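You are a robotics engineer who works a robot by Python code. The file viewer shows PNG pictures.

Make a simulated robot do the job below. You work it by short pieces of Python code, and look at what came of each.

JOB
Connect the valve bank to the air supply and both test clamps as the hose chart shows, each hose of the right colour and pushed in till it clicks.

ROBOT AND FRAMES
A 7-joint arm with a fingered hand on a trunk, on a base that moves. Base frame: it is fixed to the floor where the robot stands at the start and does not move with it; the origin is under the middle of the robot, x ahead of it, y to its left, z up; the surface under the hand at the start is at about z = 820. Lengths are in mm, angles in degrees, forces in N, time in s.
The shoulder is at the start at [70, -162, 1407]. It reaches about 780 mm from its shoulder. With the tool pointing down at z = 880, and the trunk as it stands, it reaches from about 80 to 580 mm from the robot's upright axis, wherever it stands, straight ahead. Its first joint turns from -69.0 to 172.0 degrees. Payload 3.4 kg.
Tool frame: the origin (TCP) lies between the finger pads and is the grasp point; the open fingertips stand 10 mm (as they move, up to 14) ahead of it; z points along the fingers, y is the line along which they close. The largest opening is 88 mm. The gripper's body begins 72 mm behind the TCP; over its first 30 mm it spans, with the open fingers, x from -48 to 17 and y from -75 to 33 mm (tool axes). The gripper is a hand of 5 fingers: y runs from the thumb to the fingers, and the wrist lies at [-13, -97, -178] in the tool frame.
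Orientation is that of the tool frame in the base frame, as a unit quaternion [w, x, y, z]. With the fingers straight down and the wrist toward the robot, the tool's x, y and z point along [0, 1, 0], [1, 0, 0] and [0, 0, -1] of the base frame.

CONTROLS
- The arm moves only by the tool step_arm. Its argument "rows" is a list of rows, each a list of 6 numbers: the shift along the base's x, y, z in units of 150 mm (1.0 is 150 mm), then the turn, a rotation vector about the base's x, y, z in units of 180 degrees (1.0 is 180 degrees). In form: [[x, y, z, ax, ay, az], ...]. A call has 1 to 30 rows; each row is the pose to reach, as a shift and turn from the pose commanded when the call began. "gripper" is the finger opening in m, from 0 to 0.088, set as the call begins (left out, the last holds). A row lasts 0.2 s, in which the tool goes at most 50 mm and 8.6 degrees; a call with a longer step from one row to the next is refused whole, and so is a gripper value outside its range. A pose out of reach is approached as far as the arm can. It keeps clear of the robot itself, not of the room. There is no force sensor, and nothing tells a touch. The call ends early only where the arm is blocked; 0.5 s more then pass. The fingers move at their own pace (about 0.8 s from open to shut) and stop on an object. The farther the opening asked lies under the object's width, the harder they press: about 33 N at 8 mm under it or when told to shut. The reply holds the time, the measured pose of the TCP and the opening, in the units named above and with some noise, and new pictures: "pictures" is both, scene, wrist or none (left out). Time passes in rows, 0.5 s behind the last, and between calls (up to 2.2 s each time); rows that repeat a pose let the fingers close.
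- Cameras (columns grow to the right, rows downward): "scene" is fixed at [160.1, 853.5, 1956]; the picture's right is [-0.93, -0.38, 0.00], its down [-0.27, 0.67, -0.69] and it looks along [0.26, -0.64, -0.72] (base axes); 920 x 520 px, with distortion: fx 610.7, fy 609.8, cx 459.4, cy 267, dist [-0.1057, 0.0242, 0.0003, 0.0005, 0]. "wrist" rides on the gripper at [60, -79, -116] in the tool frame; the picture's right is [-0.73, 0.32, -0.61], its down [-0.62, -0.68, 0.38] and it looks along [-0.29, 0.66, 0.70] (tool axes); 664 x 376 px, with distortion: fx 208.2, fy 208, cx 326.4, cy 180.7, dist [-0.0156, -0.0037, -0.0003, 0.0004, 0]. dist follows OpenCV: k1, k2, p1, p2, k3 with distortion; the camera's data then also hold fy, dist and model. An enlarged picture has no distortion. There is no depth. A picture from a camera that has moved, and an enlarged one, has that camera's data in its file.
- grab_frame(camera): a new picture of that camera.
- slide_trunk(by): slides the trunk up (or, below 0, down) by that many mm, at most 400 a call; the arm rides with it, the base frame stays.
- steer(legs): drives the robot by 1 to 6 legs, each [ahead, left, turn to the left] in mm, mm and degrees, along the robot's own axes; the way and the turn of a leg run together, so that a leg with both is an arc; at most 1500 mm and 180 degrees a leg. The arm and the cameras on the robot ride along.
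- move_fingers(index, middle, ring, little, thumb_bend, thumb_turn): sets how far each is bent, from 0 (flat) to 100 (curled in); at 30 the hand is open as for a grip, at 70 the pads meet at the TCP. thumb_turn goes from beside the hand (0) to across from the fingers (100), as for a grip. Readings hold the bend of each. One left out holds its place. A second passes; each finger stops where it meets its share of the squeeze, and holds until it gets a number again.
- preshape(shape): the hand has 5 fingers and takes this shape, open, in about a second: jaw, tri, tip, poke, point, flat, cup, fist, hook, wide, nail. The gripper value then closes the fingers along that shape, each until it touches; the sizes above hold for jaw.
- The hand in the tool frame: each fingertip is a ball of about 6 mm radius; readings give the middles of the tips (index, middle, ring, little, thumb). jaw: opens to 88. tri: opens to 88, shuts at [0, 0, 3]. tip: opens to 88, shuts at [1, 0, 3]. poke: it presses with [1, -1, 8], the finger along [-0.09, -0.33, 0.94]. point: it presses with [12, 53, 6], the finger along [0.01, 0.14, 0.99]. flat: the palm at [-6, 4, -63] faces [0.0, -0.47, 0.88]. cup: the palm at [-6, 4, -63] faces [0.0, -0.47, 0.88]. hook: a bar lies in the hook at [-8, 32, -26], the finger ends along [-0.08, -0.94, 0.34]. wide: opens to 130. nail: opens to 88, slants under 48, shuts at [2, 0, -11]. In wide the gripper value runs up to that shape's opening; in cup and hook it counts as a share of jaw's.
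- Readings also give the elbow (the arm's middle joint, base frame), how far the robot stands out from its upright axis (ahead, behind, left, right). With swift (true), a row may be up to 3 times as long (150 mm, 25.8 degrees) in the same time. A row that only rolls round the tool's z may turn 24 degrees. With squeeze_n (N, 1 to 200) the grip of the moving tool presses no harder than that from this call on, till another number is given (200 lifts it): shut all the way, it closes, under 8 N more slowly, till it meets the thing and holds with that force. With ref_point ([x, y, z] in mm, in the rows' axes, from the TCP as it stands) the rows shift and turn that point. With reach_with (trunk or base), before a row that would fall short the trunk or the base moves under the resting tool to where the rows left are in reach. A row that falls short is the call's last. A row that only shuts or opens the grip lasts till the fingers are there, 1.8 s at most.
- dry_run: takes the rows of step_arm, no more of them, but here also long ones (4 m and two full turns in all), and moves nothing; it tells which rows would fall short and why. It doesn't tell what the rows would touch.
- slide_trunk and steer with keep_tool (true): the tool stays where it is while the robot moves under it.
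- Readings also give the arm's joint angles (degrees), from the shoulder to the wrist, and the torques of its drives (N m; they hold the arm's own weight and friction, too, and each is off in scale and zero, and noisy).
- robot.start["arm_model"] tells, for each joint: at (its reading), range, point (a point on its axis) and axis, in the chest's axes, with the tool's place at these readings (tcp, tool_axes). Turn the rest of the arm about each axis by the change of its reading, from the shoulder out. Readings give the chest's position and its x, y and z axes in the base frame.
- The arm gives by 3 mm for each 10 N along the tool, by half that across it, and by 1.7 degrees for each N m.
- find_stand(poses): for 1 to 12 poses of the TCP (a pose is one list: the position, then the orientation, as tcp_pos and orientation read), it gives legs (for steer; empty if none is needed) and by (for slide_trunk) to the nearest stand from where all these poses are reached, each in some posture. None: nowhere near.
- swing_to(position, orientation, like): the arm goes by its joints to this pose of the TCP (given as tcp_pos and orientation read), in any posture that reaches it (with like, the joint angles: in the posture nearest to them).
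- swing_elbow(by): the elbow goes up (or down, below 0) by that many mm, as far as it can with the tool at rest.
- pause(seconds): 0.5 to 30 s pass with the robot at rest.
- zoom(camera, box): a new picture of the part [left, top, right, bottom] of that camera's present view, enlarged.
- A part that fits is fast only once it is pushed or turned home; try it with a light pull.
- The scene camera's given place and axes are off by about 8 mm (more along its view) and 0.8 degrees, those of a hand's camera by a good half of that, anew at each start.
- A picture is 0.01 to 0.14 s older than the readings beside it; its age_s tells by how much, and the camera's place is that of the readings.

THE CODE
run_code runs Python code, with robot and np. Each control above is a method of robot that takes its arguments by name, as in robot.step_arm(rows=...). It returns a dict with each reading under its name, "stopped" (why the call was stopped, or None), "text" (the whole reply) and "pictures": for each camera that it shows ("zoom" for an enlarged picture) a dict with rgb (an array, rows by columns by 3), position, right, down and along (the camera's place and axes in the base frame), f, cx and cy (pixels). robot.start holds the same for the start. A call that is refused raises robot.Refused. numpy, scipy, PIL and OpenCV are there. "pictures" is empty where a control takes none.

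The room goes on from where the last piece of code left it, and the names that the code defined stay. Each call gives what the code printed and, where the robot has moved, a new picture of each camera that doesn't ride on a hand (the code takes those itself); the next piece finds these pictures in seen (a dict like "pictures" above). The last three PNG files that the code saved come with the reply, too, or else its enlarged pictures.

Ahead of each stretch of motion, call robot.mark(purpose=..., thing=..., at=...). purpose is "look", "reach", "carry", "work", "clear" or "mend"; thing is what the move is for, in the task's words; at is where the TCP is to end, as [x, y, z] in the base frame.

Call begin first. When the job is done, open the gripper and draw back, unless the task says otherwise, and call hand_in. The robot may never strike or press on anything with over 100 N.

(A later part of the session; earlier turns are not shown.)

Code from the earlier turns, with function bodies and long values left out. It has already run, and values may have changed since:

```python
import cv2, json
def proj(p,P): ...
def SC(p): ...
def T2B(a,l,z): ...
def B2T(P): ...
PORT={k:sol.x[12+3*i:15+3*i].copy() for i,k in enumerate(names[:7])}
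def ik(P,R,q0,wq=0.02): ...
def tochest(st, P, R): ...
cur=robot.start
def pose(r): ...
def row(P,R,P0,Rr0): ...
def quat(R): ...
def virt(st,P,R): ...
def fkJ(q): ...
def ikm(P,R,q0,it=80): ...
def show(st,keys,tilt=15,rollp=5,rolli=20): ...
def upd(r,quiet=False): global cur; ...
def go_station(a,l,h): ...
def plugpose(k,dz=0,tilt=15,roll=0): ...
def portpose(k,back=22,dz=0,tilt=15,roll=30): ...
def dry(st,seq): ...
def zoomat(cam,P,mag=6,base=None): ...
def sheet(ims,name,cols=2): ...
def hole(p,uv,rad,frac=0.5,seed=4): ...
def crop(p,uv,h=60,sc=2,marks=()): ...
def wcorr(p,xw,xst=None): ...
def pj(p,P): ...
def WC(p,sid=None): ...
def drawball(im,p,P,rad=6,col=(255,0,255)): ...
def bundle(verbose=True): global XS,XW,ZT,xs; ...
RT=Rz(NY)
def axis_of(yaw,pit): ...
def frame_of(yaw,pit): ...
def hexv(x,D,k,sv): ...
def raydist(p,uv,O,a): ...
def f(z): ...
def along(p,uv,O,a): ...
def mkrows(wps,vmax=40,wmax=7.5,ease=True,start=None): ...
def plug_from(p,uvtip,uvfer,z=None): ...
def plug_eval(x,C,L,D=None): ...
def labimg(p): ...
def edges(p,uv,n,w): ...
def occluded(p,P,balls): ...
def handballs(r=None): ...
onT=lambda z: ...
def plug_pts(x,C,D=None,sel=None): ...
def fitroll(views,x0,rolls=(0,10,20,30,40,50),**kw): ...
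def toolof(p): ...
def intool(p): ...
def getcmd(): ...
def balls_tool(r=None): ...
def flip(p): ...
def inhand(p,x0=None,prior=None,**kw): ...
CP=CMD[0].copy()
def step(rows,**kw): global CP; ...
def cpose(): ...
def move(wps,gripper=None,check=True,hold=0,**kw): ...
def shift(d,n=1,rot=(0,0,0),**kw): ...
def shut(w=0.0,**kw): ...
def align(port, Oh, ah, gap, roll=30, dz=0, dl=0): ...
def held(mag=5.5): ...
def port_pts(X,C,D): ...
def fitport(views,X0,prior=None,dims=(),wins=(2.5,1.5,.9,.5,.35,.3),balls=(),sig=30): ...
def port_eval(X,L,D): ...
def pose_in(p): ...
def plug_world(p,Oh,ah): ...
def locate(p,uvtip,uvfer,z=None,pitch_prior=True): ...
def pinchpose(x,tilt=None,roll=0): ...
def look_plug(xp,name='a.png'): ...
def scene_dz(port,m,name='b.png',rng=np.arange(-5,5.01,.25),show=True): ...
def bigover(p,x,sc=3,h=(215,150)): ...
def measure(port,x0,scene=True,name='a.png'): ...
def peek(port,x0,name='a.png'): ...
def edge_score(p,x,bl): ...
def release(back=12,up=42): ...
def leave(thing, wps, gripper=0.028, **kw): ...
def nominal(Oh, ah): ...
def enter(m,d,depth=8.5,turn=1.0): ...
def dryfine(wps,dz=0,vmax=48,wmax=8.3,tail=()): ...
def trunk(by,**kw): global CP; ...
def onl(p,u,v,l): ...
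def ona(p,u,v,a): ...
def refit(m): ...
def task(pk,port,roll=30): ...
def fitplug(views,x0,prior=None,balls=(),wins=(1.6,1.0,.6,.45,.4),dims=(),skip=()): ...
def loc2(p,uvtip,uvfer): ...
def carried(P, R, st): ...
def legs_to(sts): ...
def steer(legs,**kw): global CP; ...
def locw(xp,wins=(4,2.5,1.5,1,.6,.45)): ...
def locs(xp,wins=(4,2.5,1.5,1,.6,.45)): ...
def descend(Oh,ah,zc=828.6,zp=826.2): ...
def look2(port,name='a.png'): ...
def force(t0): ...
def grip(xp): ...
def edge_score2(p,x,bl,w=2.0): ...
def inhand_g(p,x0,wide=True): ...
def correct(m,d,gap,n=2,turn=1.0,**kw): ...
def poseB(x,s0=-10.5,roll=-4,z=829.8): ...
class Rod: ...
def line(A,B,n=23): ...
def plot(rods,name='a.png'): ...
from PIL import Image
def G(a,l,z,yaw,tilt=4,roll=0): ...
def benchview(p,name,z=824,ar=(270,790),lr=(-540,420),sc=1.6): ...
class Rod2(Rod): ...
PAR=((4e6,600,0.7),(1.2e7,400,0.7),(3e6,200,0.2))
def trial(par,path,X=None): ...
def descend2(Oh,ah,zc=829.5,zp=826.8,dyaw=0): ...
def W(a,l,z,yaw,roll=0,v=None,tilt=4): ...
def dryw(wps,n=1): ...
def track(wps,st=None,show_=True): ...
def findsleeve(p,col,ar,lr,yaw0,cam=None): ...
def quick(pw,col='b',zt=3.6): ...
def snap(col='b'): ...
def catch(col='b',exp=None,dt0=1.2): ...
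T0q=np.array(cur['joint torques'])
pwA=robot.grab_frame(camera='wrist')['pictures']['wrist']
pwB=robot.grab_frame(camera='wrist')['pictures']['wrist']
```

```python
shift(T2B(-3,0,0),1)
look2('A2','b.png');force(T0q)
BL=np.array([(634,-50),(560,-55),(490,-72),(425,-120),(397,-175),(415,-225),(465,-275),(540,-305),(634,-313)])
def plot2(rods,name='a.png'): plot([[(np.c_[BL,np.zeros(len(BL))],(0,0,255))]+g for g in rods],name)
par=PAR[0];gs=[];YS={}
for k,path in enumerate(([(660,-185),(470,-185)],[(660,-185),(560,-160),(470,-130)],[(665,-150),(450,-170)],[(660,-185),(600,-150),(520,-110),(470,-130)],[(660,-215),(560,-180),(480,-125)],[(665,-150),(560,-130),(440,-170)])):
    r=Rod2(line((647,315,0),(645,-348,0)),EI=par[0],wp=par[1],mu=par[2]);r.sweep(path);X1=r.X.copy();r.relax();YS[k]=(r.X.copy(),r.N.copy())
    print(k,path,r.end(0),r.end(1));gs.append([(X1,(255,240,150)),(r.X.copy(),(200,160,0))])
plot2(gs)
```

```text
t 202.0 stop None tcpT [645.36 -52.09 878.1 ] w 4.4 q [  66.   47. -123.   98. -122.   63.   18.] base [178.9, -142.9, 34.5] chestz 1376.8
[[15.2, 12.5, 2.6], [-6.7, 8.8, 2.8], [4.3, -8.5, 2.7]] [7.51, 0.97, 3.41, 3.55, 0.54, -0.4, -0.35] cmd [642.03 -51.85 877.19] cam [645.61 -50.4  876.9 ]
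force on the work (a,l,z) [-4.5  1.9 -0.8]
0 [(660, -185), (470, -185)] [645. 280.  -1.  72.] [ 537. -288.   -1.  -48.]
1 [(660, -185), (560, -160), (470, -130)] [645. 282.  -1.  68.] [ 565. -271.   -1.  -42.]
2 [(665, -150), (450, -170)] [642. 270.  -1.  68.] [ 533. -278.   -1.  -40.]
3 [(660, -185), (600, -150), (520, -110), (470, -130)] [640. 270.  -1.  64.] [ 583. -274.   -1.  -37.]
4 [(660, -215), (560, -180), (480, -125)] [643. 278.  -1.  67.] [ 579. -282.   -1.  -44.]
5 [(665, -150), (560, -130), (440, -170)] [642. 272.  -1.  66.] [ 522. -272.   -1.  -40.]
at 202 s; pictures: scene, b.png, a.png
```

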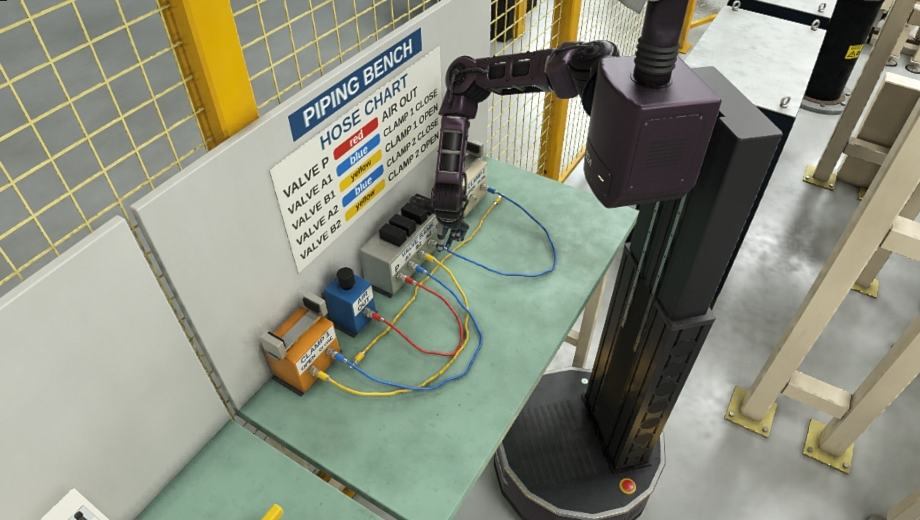

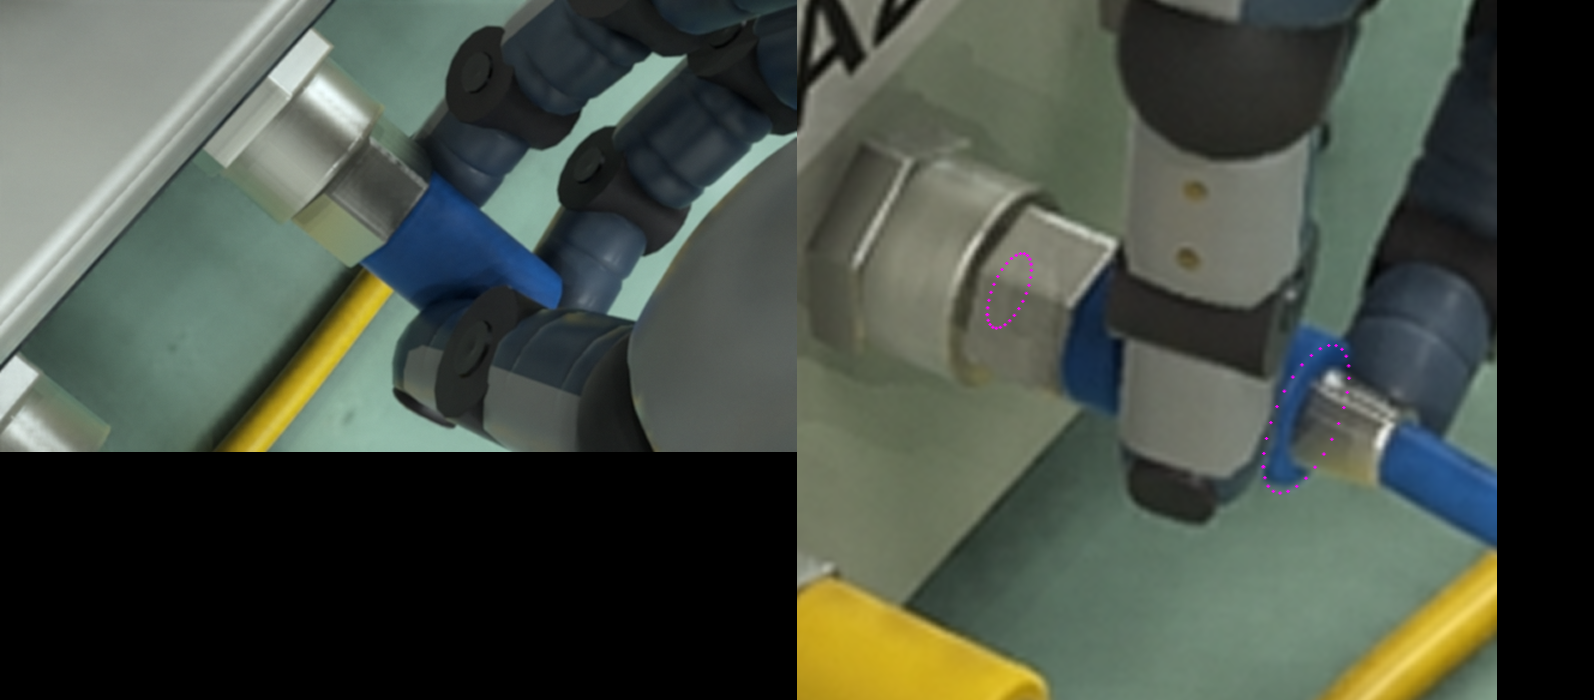

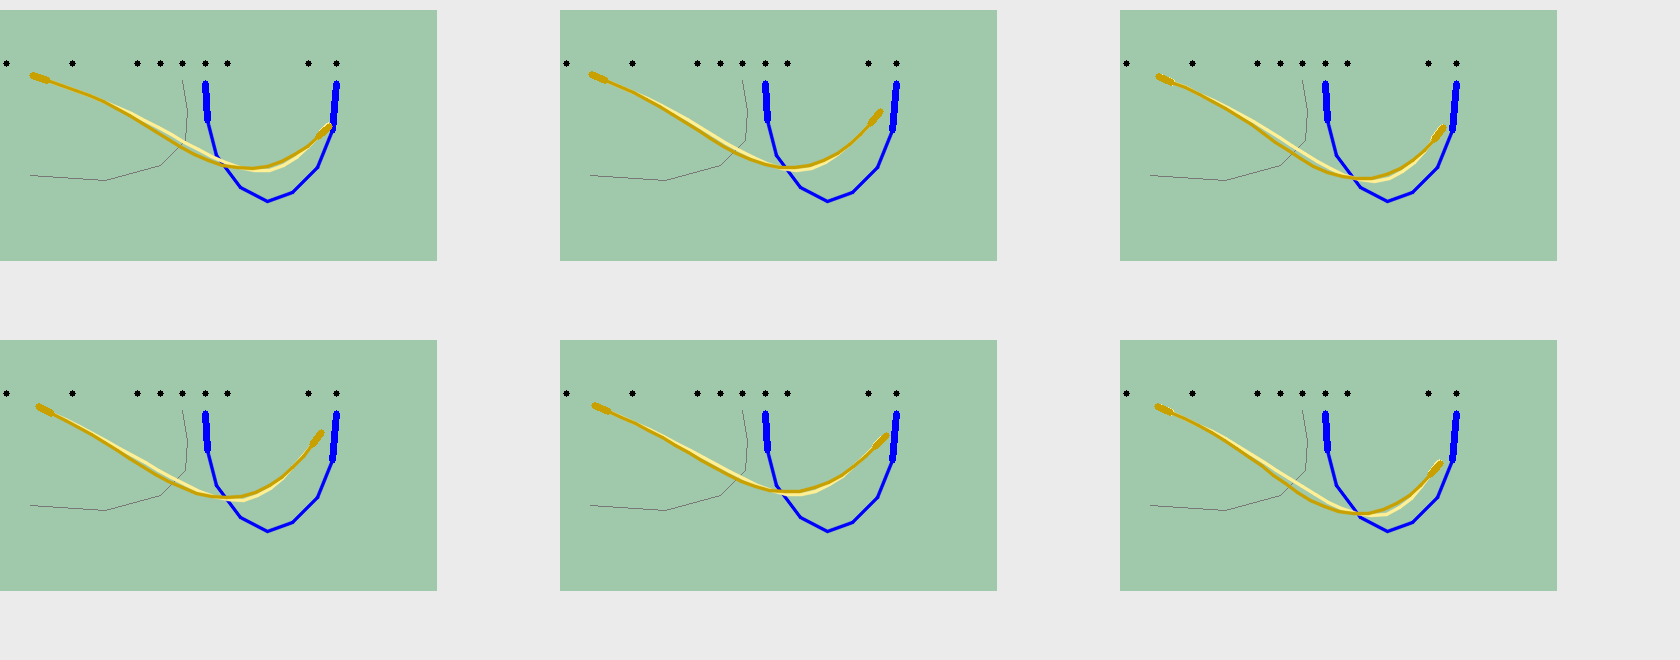

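```python
def drag(r,l0,path,clamp=True):
    i=int(np.argmin(np.abs((r.X[:-1,1]+r.X[1:,1])/2-l0)));c=np.r_[(r.X[i]+r.X[i+1])[:2]/2,0,90.]
    for p in path:
        p=np.array(p,float);n=int(max(np.linalg.norm(p[:3]-c[:3])/6,abs(p[3]-c[3])/5,1))
        for k in range(1,n+1):
            q=c+(p-c)*k/n;a=axis_of(q[3],0)*r.h/2
            r.step({i:q[:3]+a,i+1:q[:3]-a} if clamp else{i:q[:3]+[0,15,0]})
        c=p
gs=[]
for k,(path,cl) in enumerate((([(600,-180,1,80),(500,-120,1,80)],True),([(600,-170,1,70),(530,-110,1,70)],True),([(590,-170,1,90),(480,-130,1,100)],True),([(600,-180,1,80),(500,-120,1,80)],False),([(600,-170,1,70),(530,-110,1,70)],False),([(590,-170,1,90),(480,-130,1,100)],False))):
    r=Rod2(line((647,315,0),(645,-348,0)),EI=par[0],wp=par[1],mu=par[2]);drag(r,-200,path,cl);X1=r.X.copy();e1=r.end(1);r.relax();r.relax();YS[k]=(r.X.copy(),r.N.copy())
    print(k,path,e1,'->',r.end(0),r.end(1));gs.append([(X1,(255,240,150)),(r.X.copy(),(200,160,0))])
plot2(gs)
```

```text
0 [(600, -180, 1, 80), (500, -120, 1, 80)] [ 524. -236.   -1.  -68.] -> [647. 330.  -1. 108.] [ 520. -249.   -1.  -80.]
1 [(600, -170, 1, 70), (530, -110, 1, 70)] [ 534. -229.   -1.  -77.] -> [644. 343.  -1. 106.] [ 525. -247.   -1. -124.]
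2 [(590, -170, 1, 90), (480, -130, 1, 100)] [ 534. -237.   -1.  -55.] -> [648. 331.  -1.  98.] [ 534. -239.   -1.  -57.]
3 [(600, -180, 1, 80), (500, -120, 1, 80)] [ 558. -227.   -1.  -55.] -> [648. 331.  -1. 107.] [ 557. -230.   -1.  -55.]
4 [(600, -170, 1, 70), (530, -110, 1, 70)] [ 580. -221.   -1.  -62.] -> [647. 347.  -1. 111.] [ 579. -225.   -1.  -59.]
5 [(590, -170, 1, 90), (480, -130, 1, 100)] [ 549. -231.   -1.  -50.] -> [648. 331.  -1.  97.] [ 548. -233.   -1.  -51.]
at 202 s; pictures: a.png
```

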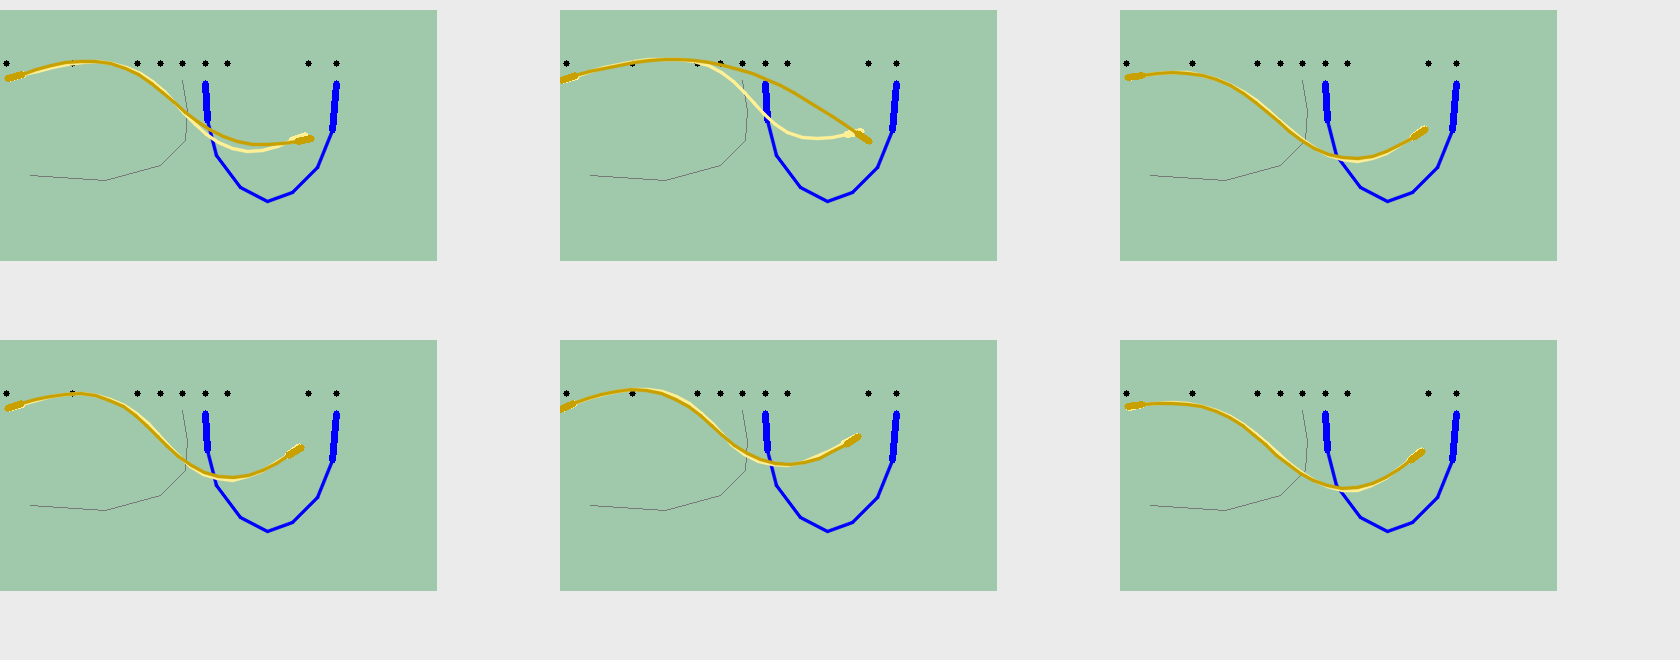

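```python
gs=[]
for k,path in enumerate(([(636,-200,1,58),(590,-160,1,58),(515,-112,1,48)],[(636,-200,1,58),(600,-150,1,58),(545,-105,1,55)],[(636,-200,1,58),(580,-170,1,55),(490,-125,1,40)])):
    r=Rod2(line((647,315,0),(645,-348,0)),EI=par[0],wp=par[1],mu=par[2]);drag(r,-200,path,True);X1=r.X.copy();e1=r.end(1);r.relax();r.relax();YS[k]=(r.X.copy(),r.N.copy())
    print(k,path,e1,'->',r.end(0),r.end(1));gs.append([(X1,(255,240,150)),(r.X.copy(),(200,160,0))])
plot2(gs)
for y0,y1 in ((50,35),(55,40),(55,45),(60,45),(60,50)):
    print(y0,y1,dryw([W(625,-110,915,y0*.4,12),W(632,-195,870,y0),W(635,-200,830,y0),W(590,-160,831,(y0+y1)/2),W(515,-112,831,y1)])[:110])
ps=zoomat('scene',T2B(635,-210,823),mag=6);S_=SC(ps)
for l in range(-150,-281,-15):
    A=np.arange(610,670,.25);uv=proj(S_,np.c_[A,np.full(len(A),l),np.full(len(A),823.)]@RT.T).astype(np.float32)
    c=cv2.remap(ps['rgb'],uv[:,0][None],uv[:,1][None],cv2.INTER_LINEAR)[0].astype(int);mk=(c[:,0]-c[:,2]>50)&(c[:,0]>c[:,1]-4)
    print(l,(A[mk].mean().round(1),mk.sum()/4) if mk.any() else None,end='; ')
```

```text
0 [(636, -200, 1, 58), (590, -160, 1, 58), (515, -112, 1, 48)] [ 490. -226.   -1.  -88.] -> [643. 328.  -1. 104.] [ 485. -237.   -1. -135.]
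1 [(636, -200, 1, 58), (600, -150, 1, 58), (545, -105, 1, 55)] [ 527. -221.   -1.  -86.] -> [640. 351.  -1. 106.] [ 521. -234.   -1. -127.]
2 [(636, -200, 1, 58), (580, -170, 1, 55), (490, -125, 1, 40)] [ 453. -235.   -1.  -92.] -> [646. 311.  -1. 103.] [ 447. -244.   -1. -132.]
50 35 every row is in reach
55 40 every row is in reach
55 45 every row is in reach
60 45 would fall short: row 2, 3 (row 2: joint 3, 5 at its end (1 is at the shoulder); short by 5.0 mm and 2.0 degre
60 50 would fall short: row 2, 3, 5 (row 2: joint 3, 5 at its end (1 is at the shoulder); short by 5.0 mm and 2.0 de
-150 (np.float64(636.8), np.float64(8.25)); -165 (np.float64(633.5), np.float64(6.75)); -180 (np.float64(634.8), np.float64(6.75)); -195 (np.float64(635.0), np.float64(6.75)); -210 (np.float64(635.2), np.float64(6.75)); -225 (np.float64(638.1), np.float64(6.5)); -240 (np.float64(642.6), np.float64(6.5)); -255 (np.float64(644.8), np.float64(6.75)); -270 (np.float64(645.8), np.float64(6.75));
at 202 s; pictures: scene, a.png
```

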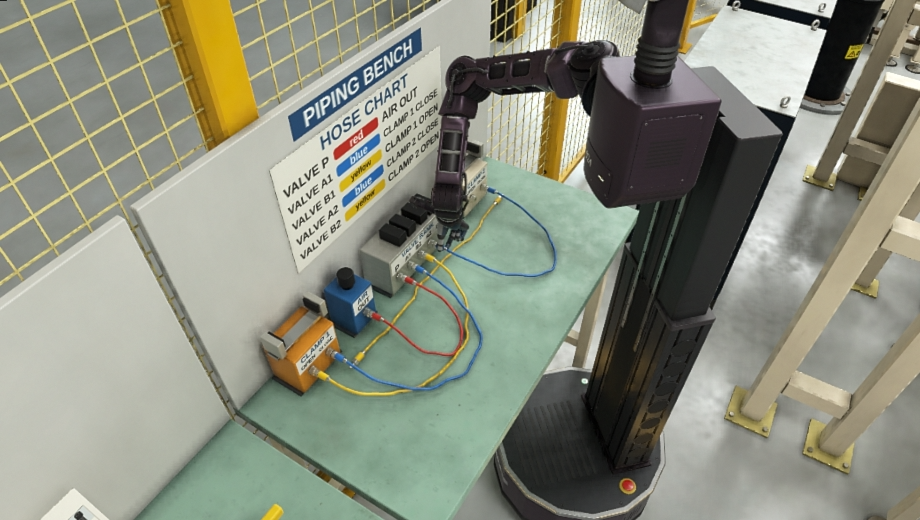

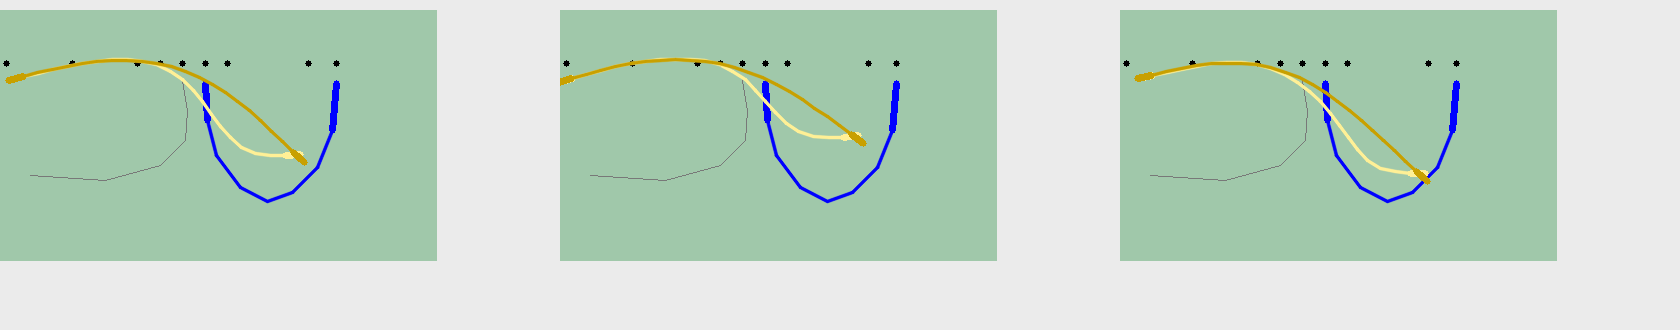

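```python
wps=[W(612,-120,915,18,12),W(618,-178,890,47,2),W(634,-190,858,52,0,24),W(636.5,-192,843,52,0,12)]
print(dryfine(wps+[W(636.5,-192,829.5,52),W(590,-155,831,50),W(522,-112,831,45)]))
if leave('blue hose in VALVE A2',wps,gripper=0.032):
    robot.mark(purpose='reach',thing='yellow hose for VALVE B2 and CLAMP 2 OPEN',at=[float(c) for c in T2B(636.5,-192,829.5)])
    r=move(wps)
    P,R=pose(cur);F=np.array(cur['fingertips'])[[0,1,4]];print([B2T(P+R@f_) for f_ in F])
    pw=zoomat('wrist',T2B(640,-200,830),mag=2.6);ps=zoomat('scene',T2B(645,-200,860),mag=6);w_=WC(pw);im=cv2.resize(pw['rgb'],None,fx=1.4,fy=1.4,interpolation=cv2.INTER_CUBIC)
    for f_ in F:
        c=P+R@f_;t=np.linspace(0,6.28,20)[:,None]
        for uv in pj(w_,np.r_[c[:2],823]+6*np.c_[np.cos(t),np.sin(t),0*t])*1.4: cv2.circle(im,(int(uv[0]),int(uv[1])),1,(255,0,255),-1)
    sheet([im,ps],'a.png',2)
```

```text
every row is in reach /14
t 203.3 stop None tcpT [629.92 -66.31 916.  ] w 32.7 q [  70.   53. -123.  109. -124.   69.   21.] base [178.7, -142.9, 34.5] chestz 1376.8
t 205.7 stop None tcpT [ 636.8  -191.49  842.5 ] w 32.8 q [  56.   53. -136.  102. -160.   72.    2.] base [178.8, -142.9, 34.5] chestz 1378.4
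  rows 10 err [ 0.3   0.51 -0.5 ] [ 0.11  0.1  -0.04]
[array([ 659.04, -199.25,  839.96]), array([ 650.17, -210.25,  838.37]), array([ 619.26, -177.39,  841.18])]
at 206 s; pictures: scene, a.png
```

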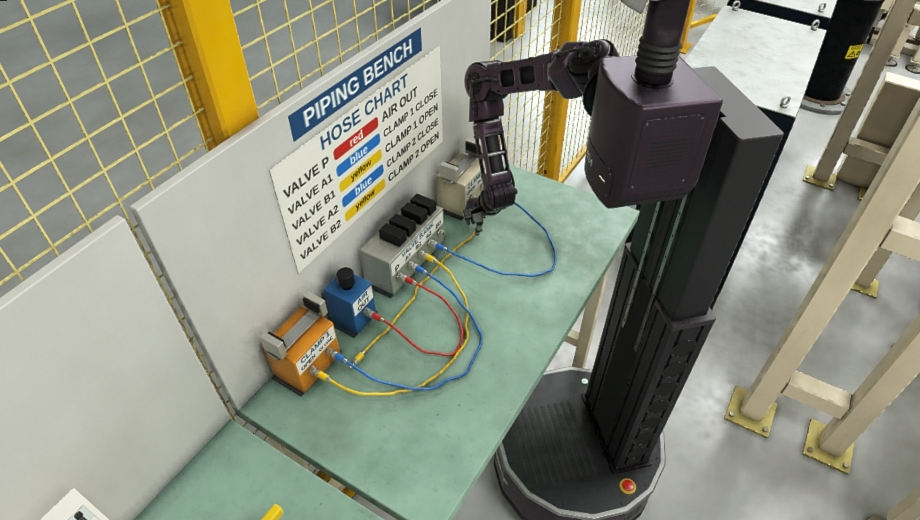

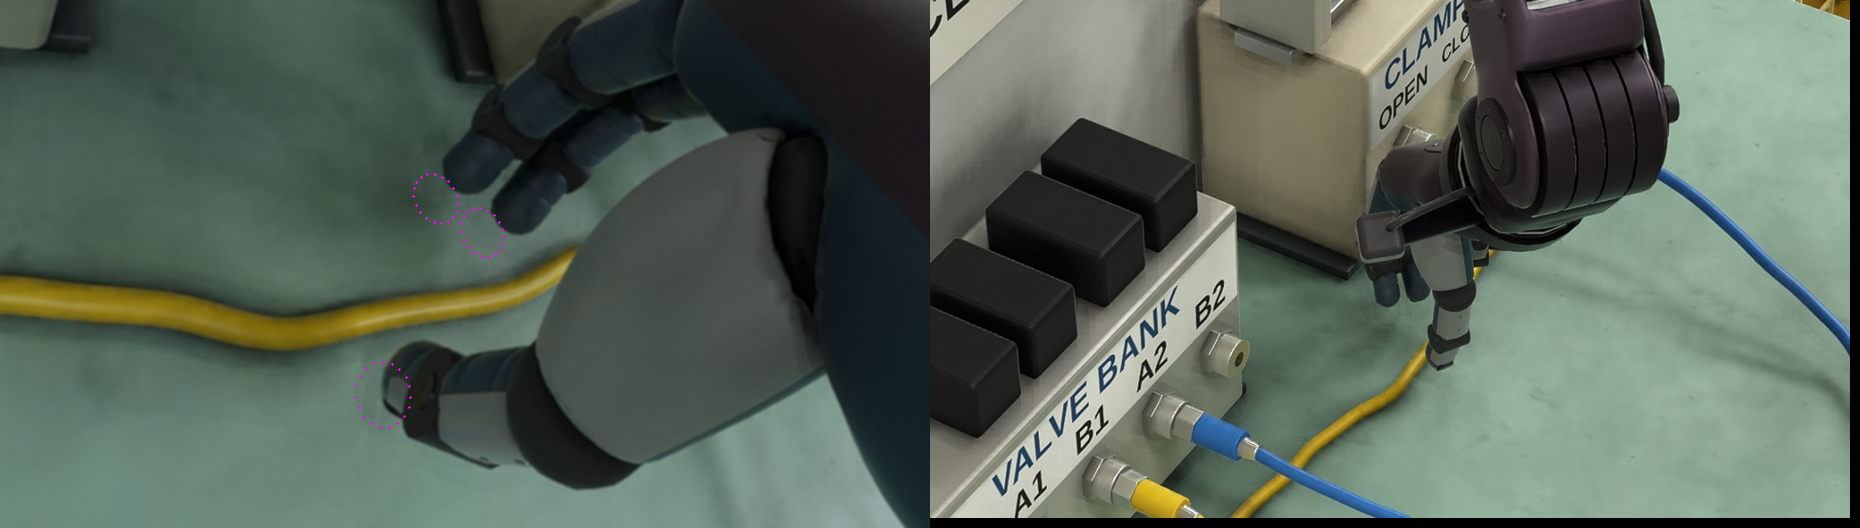

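```python
r=move([W(636.5,-192,829.4,52,-2,7)])
shut(squeeze_n=6)
pw=held(mag=3);ps=zoomat('scene',T2B(645,-200,860),mag=6)
sheet([cv2.resize(pw['rgb'],None,fx=1.4,fy=1.4,interpolation=cv2.INTER_CUBIC),ps],'a.png',2)
```

```text
t 206.6 stop None tcpT [ 635.96 -191.93  830.1 ] w 32.7 q [  53.   50. -136.   99. -160.   74.    4.] base [178.8, -142.9, 34.5] chestz 1378.5
  rows 3 err [-0.54  0.07  0.7 ] [ 0.29 -0.27 -0.1 ]
t 207.4 stop None tcpT [ 635.22 -189.82  830.7 ] w 15.8 q [  53.   50. -136.   99. -160.   73.    3.] base [178.8, -142.9, 34.5] chestz 1378.0
[63.0, 63.0, 95.0, 96.0, 62.0, 100.0] [[6.8, 12.8, 4.6], [-7.2, 14.6, 3.8], [-21.3, -5.4, -46.5], [-30.6, -5.5, -52.1], [0.3, -19.8, 3.2]]
at 207 s; pictures: scene, a.png
```

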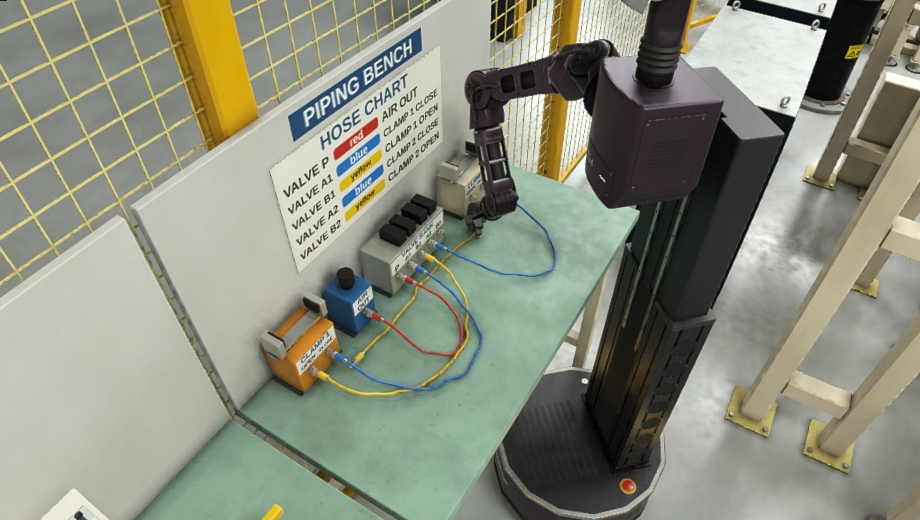

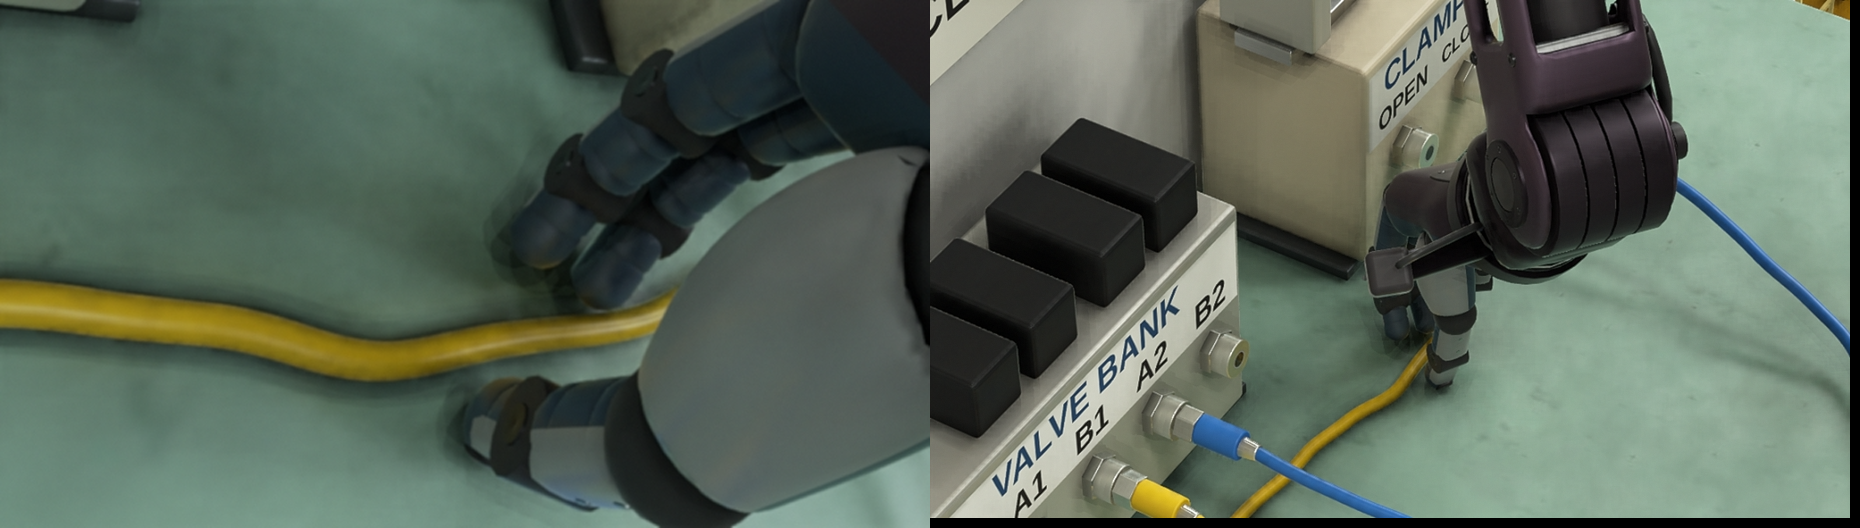

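```python
step([[0,0,1.1/150,0,0,0]]*2,gripper=0.0,squeeze_n=10);print(cur['fingertips'])
pw=held(mag=3);ps=zoomat('scene',T2B(645,-200,860),mag=6)
sheet([cv2.resize(pw['rgb'],None,fx=1.4,fy=1.4,interpolation=cv2.INTER_CUBIC),ps],'a.png',2)
```

```text
t 209.2 stop None tcpT [ 636.65 -191.82  831.7 ] w 0.1 q [  53.   50. -136.   99. -160.   74.    3.] base [178.8, -142.9, 34.5] chestz 1378.4
[[7.8, -0.5, 3.3], [-7.5, 5.0, 4.2], [-21.1, -5.8, -51.7], [-31.1, -6.4, -56.3], [0.6, -9.0, 3.8]]
at 209 s; pictures: scene, a.png
```

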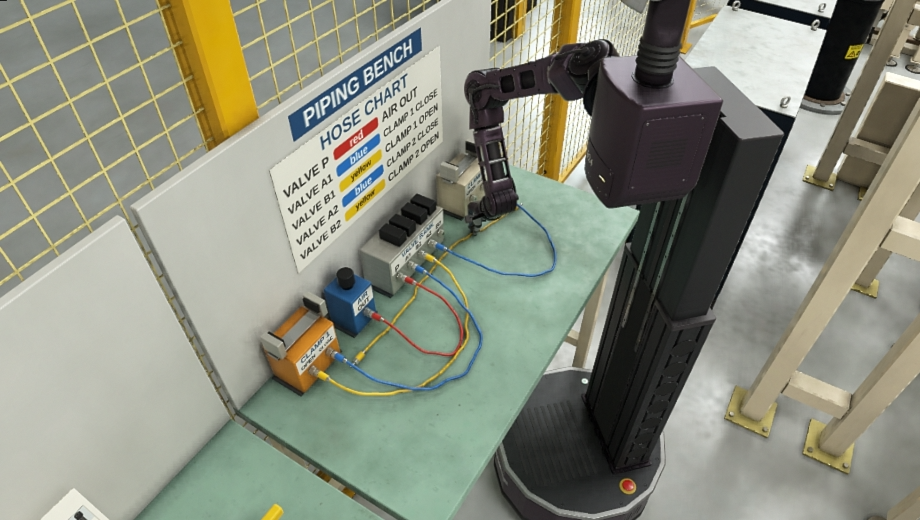

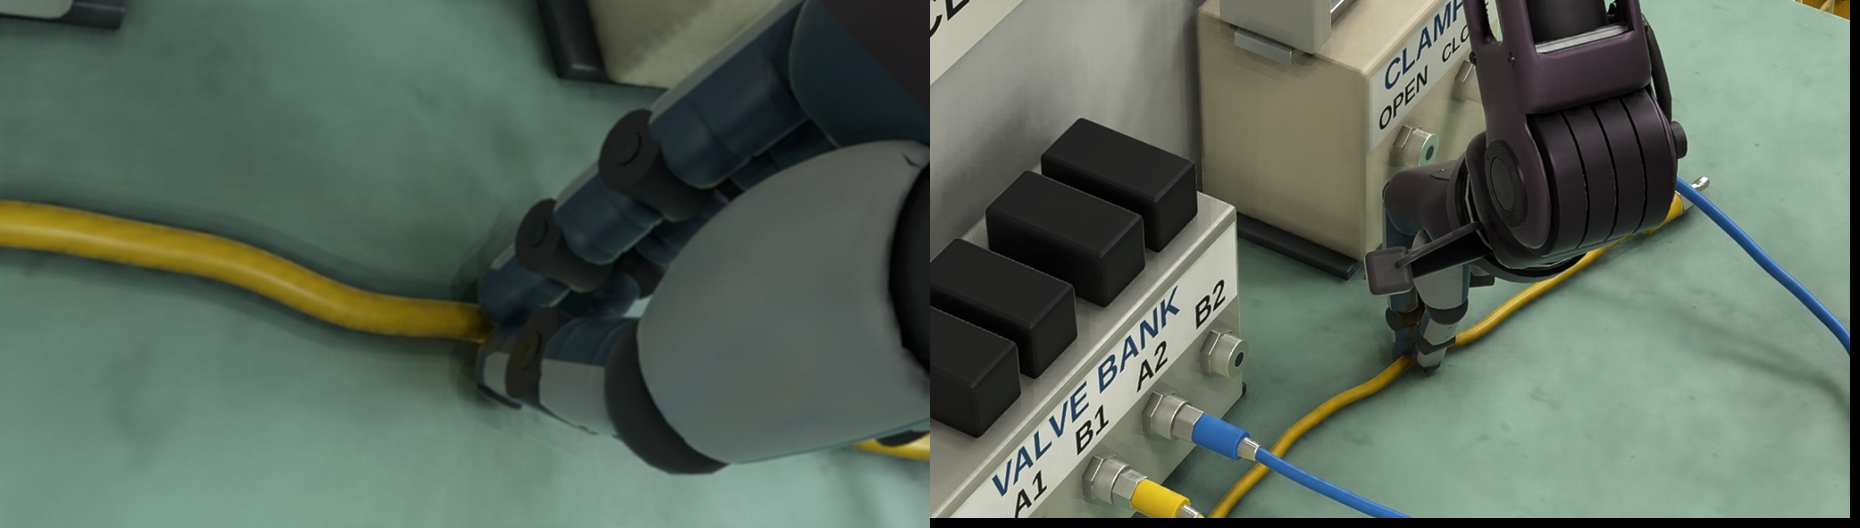

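```python
wps=[W(600,-160,831.6,52,-2,20),W(538,-110,832,50,-2,22)]
robot.mark(purpose='work',thing='yellow hose: draw its right plug into the open',at=[float(c) for c in wps[-1][0]])
r=move(wps);print(cur['fingertips'])
benchview(zoomat('scene',T2B(530,-140,830),mag=1.8),'b.png',lr=(-560,420),sc=1.6)
pw=robot.grab_frame(camera='wrist')['pictures']['wrist'];ps=zoomat('scene',T2B(540,-190,840),mag=5)
sheet([cv2.resize(pw['rgb'],None,fx=1.4,fy=1.4,interpolation=cv2.INTER_CUBIC),ps],'a.png',2)
```

```text
NOT MOVED: would fall short: row 7 (row 7: joint 3, 6 at its end (1 is at the shoulder); short by 16.0 mm and 1.0 degrees; another posture of the arm reaches the last pose; with reach_with the robot looks for a place from which the rows are in reach)
[[7.8, -0.5, 3.3], [-7.5, 5.0, 4.2], [-21.1, -5.8, -51.7], [-31.1, -6.4, -56.3], [0.6, -9.0, 3.8]]
at 209 s; pictures: scene, b.png, a.png
```

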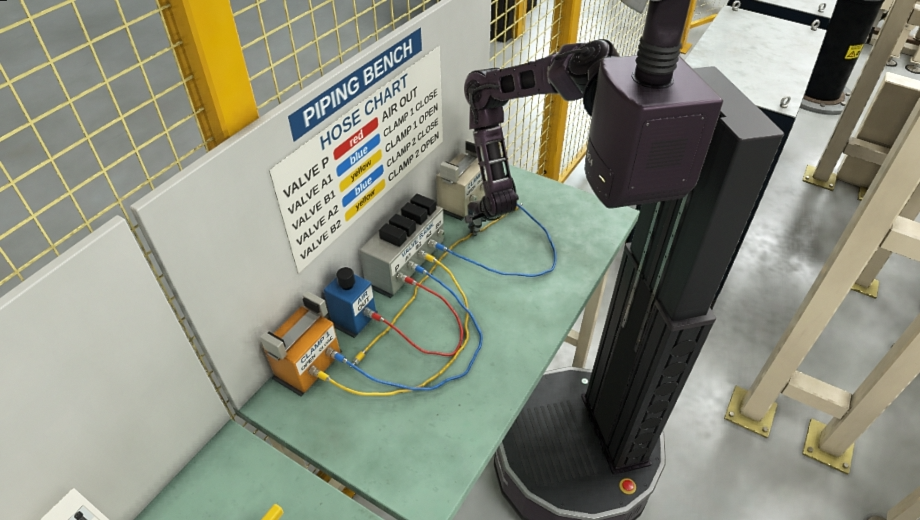

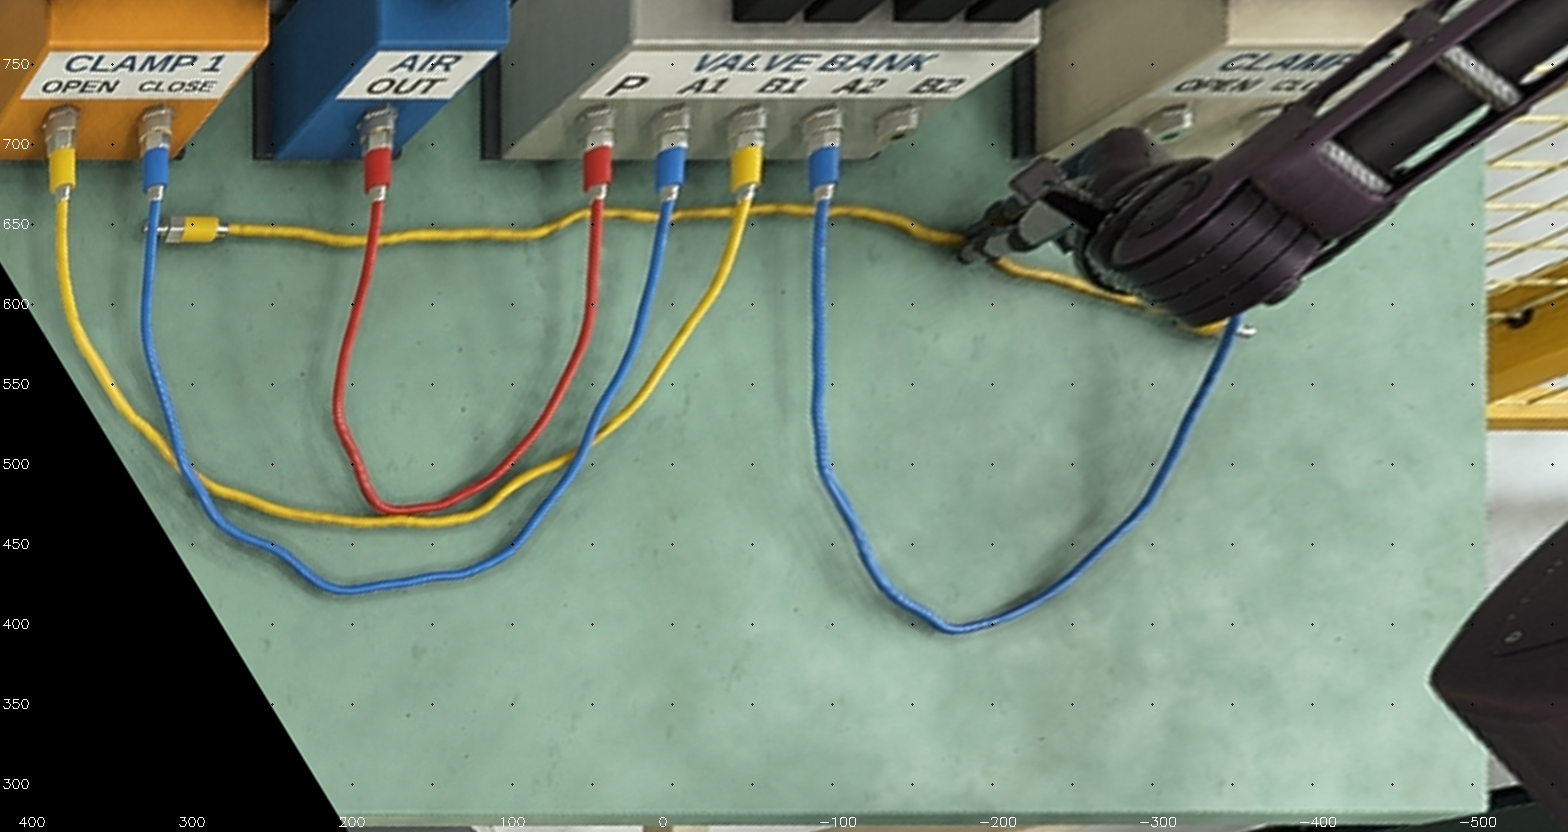

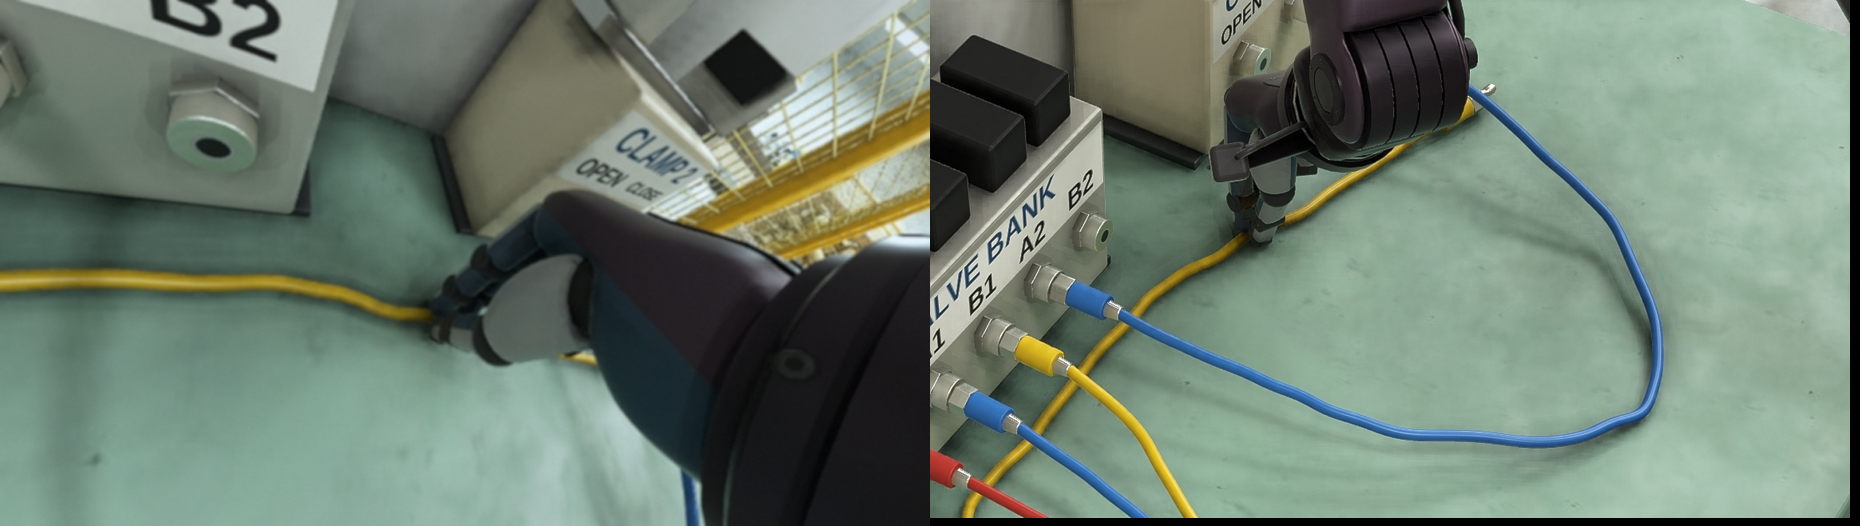

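```python
for yw,ae in ((52,558),(49,560),(46,562),(43,565)):
    wps=[W(605,-155,831.6,52,-1,20),W(ae,-101,832,yw,0,22)]
    if 'every row' in dryfine(wps,vmax=20): break
print(yw,ae)
robot.mark(purpose='work',thing='yellow hose: draw its right plug into the open',at=[float(c) for c in wps[-1][0]])
r=move(wps);print(cur['fingertips'])
benchview(zoomat('scene',T2B(530,-140,830),mag=1.8),'b.png',lr=(-560,420),sc=1.6)
pw=robot.grab_frame(camera='wrist')['pictures']['wrist'];ps=zoomat('scene',T2B(540,-190,840),mag=5)
sheet([cv2.resize(pw['rgb'],None,fx=1.4,fy=1.4,interpolation=cv2.INTER_CUBIC),ps],'a.png',2)
```

```text
52 558
t 211.1 stop None tcpT [ 558.55 -100.63  832.8 ] w 0.1 q [  58.   29. -143.  103. -146.   81.   17.] base [178.8, -142.9, 34.5] chestz 1377.7
  rows 7 err [0.55 0.37 0.8 ] [ 0.05 -0.05 -0.04]
[[7.0, 1.4, 2.9], [-7.9, 3.2, 4.8], [-21.0, -3.2, -54.6], [-31.5, -3.2, -59.8], [0.6, -9.0, 3.8]]
at 211 s; pictures: scene, b.png, a.png
```

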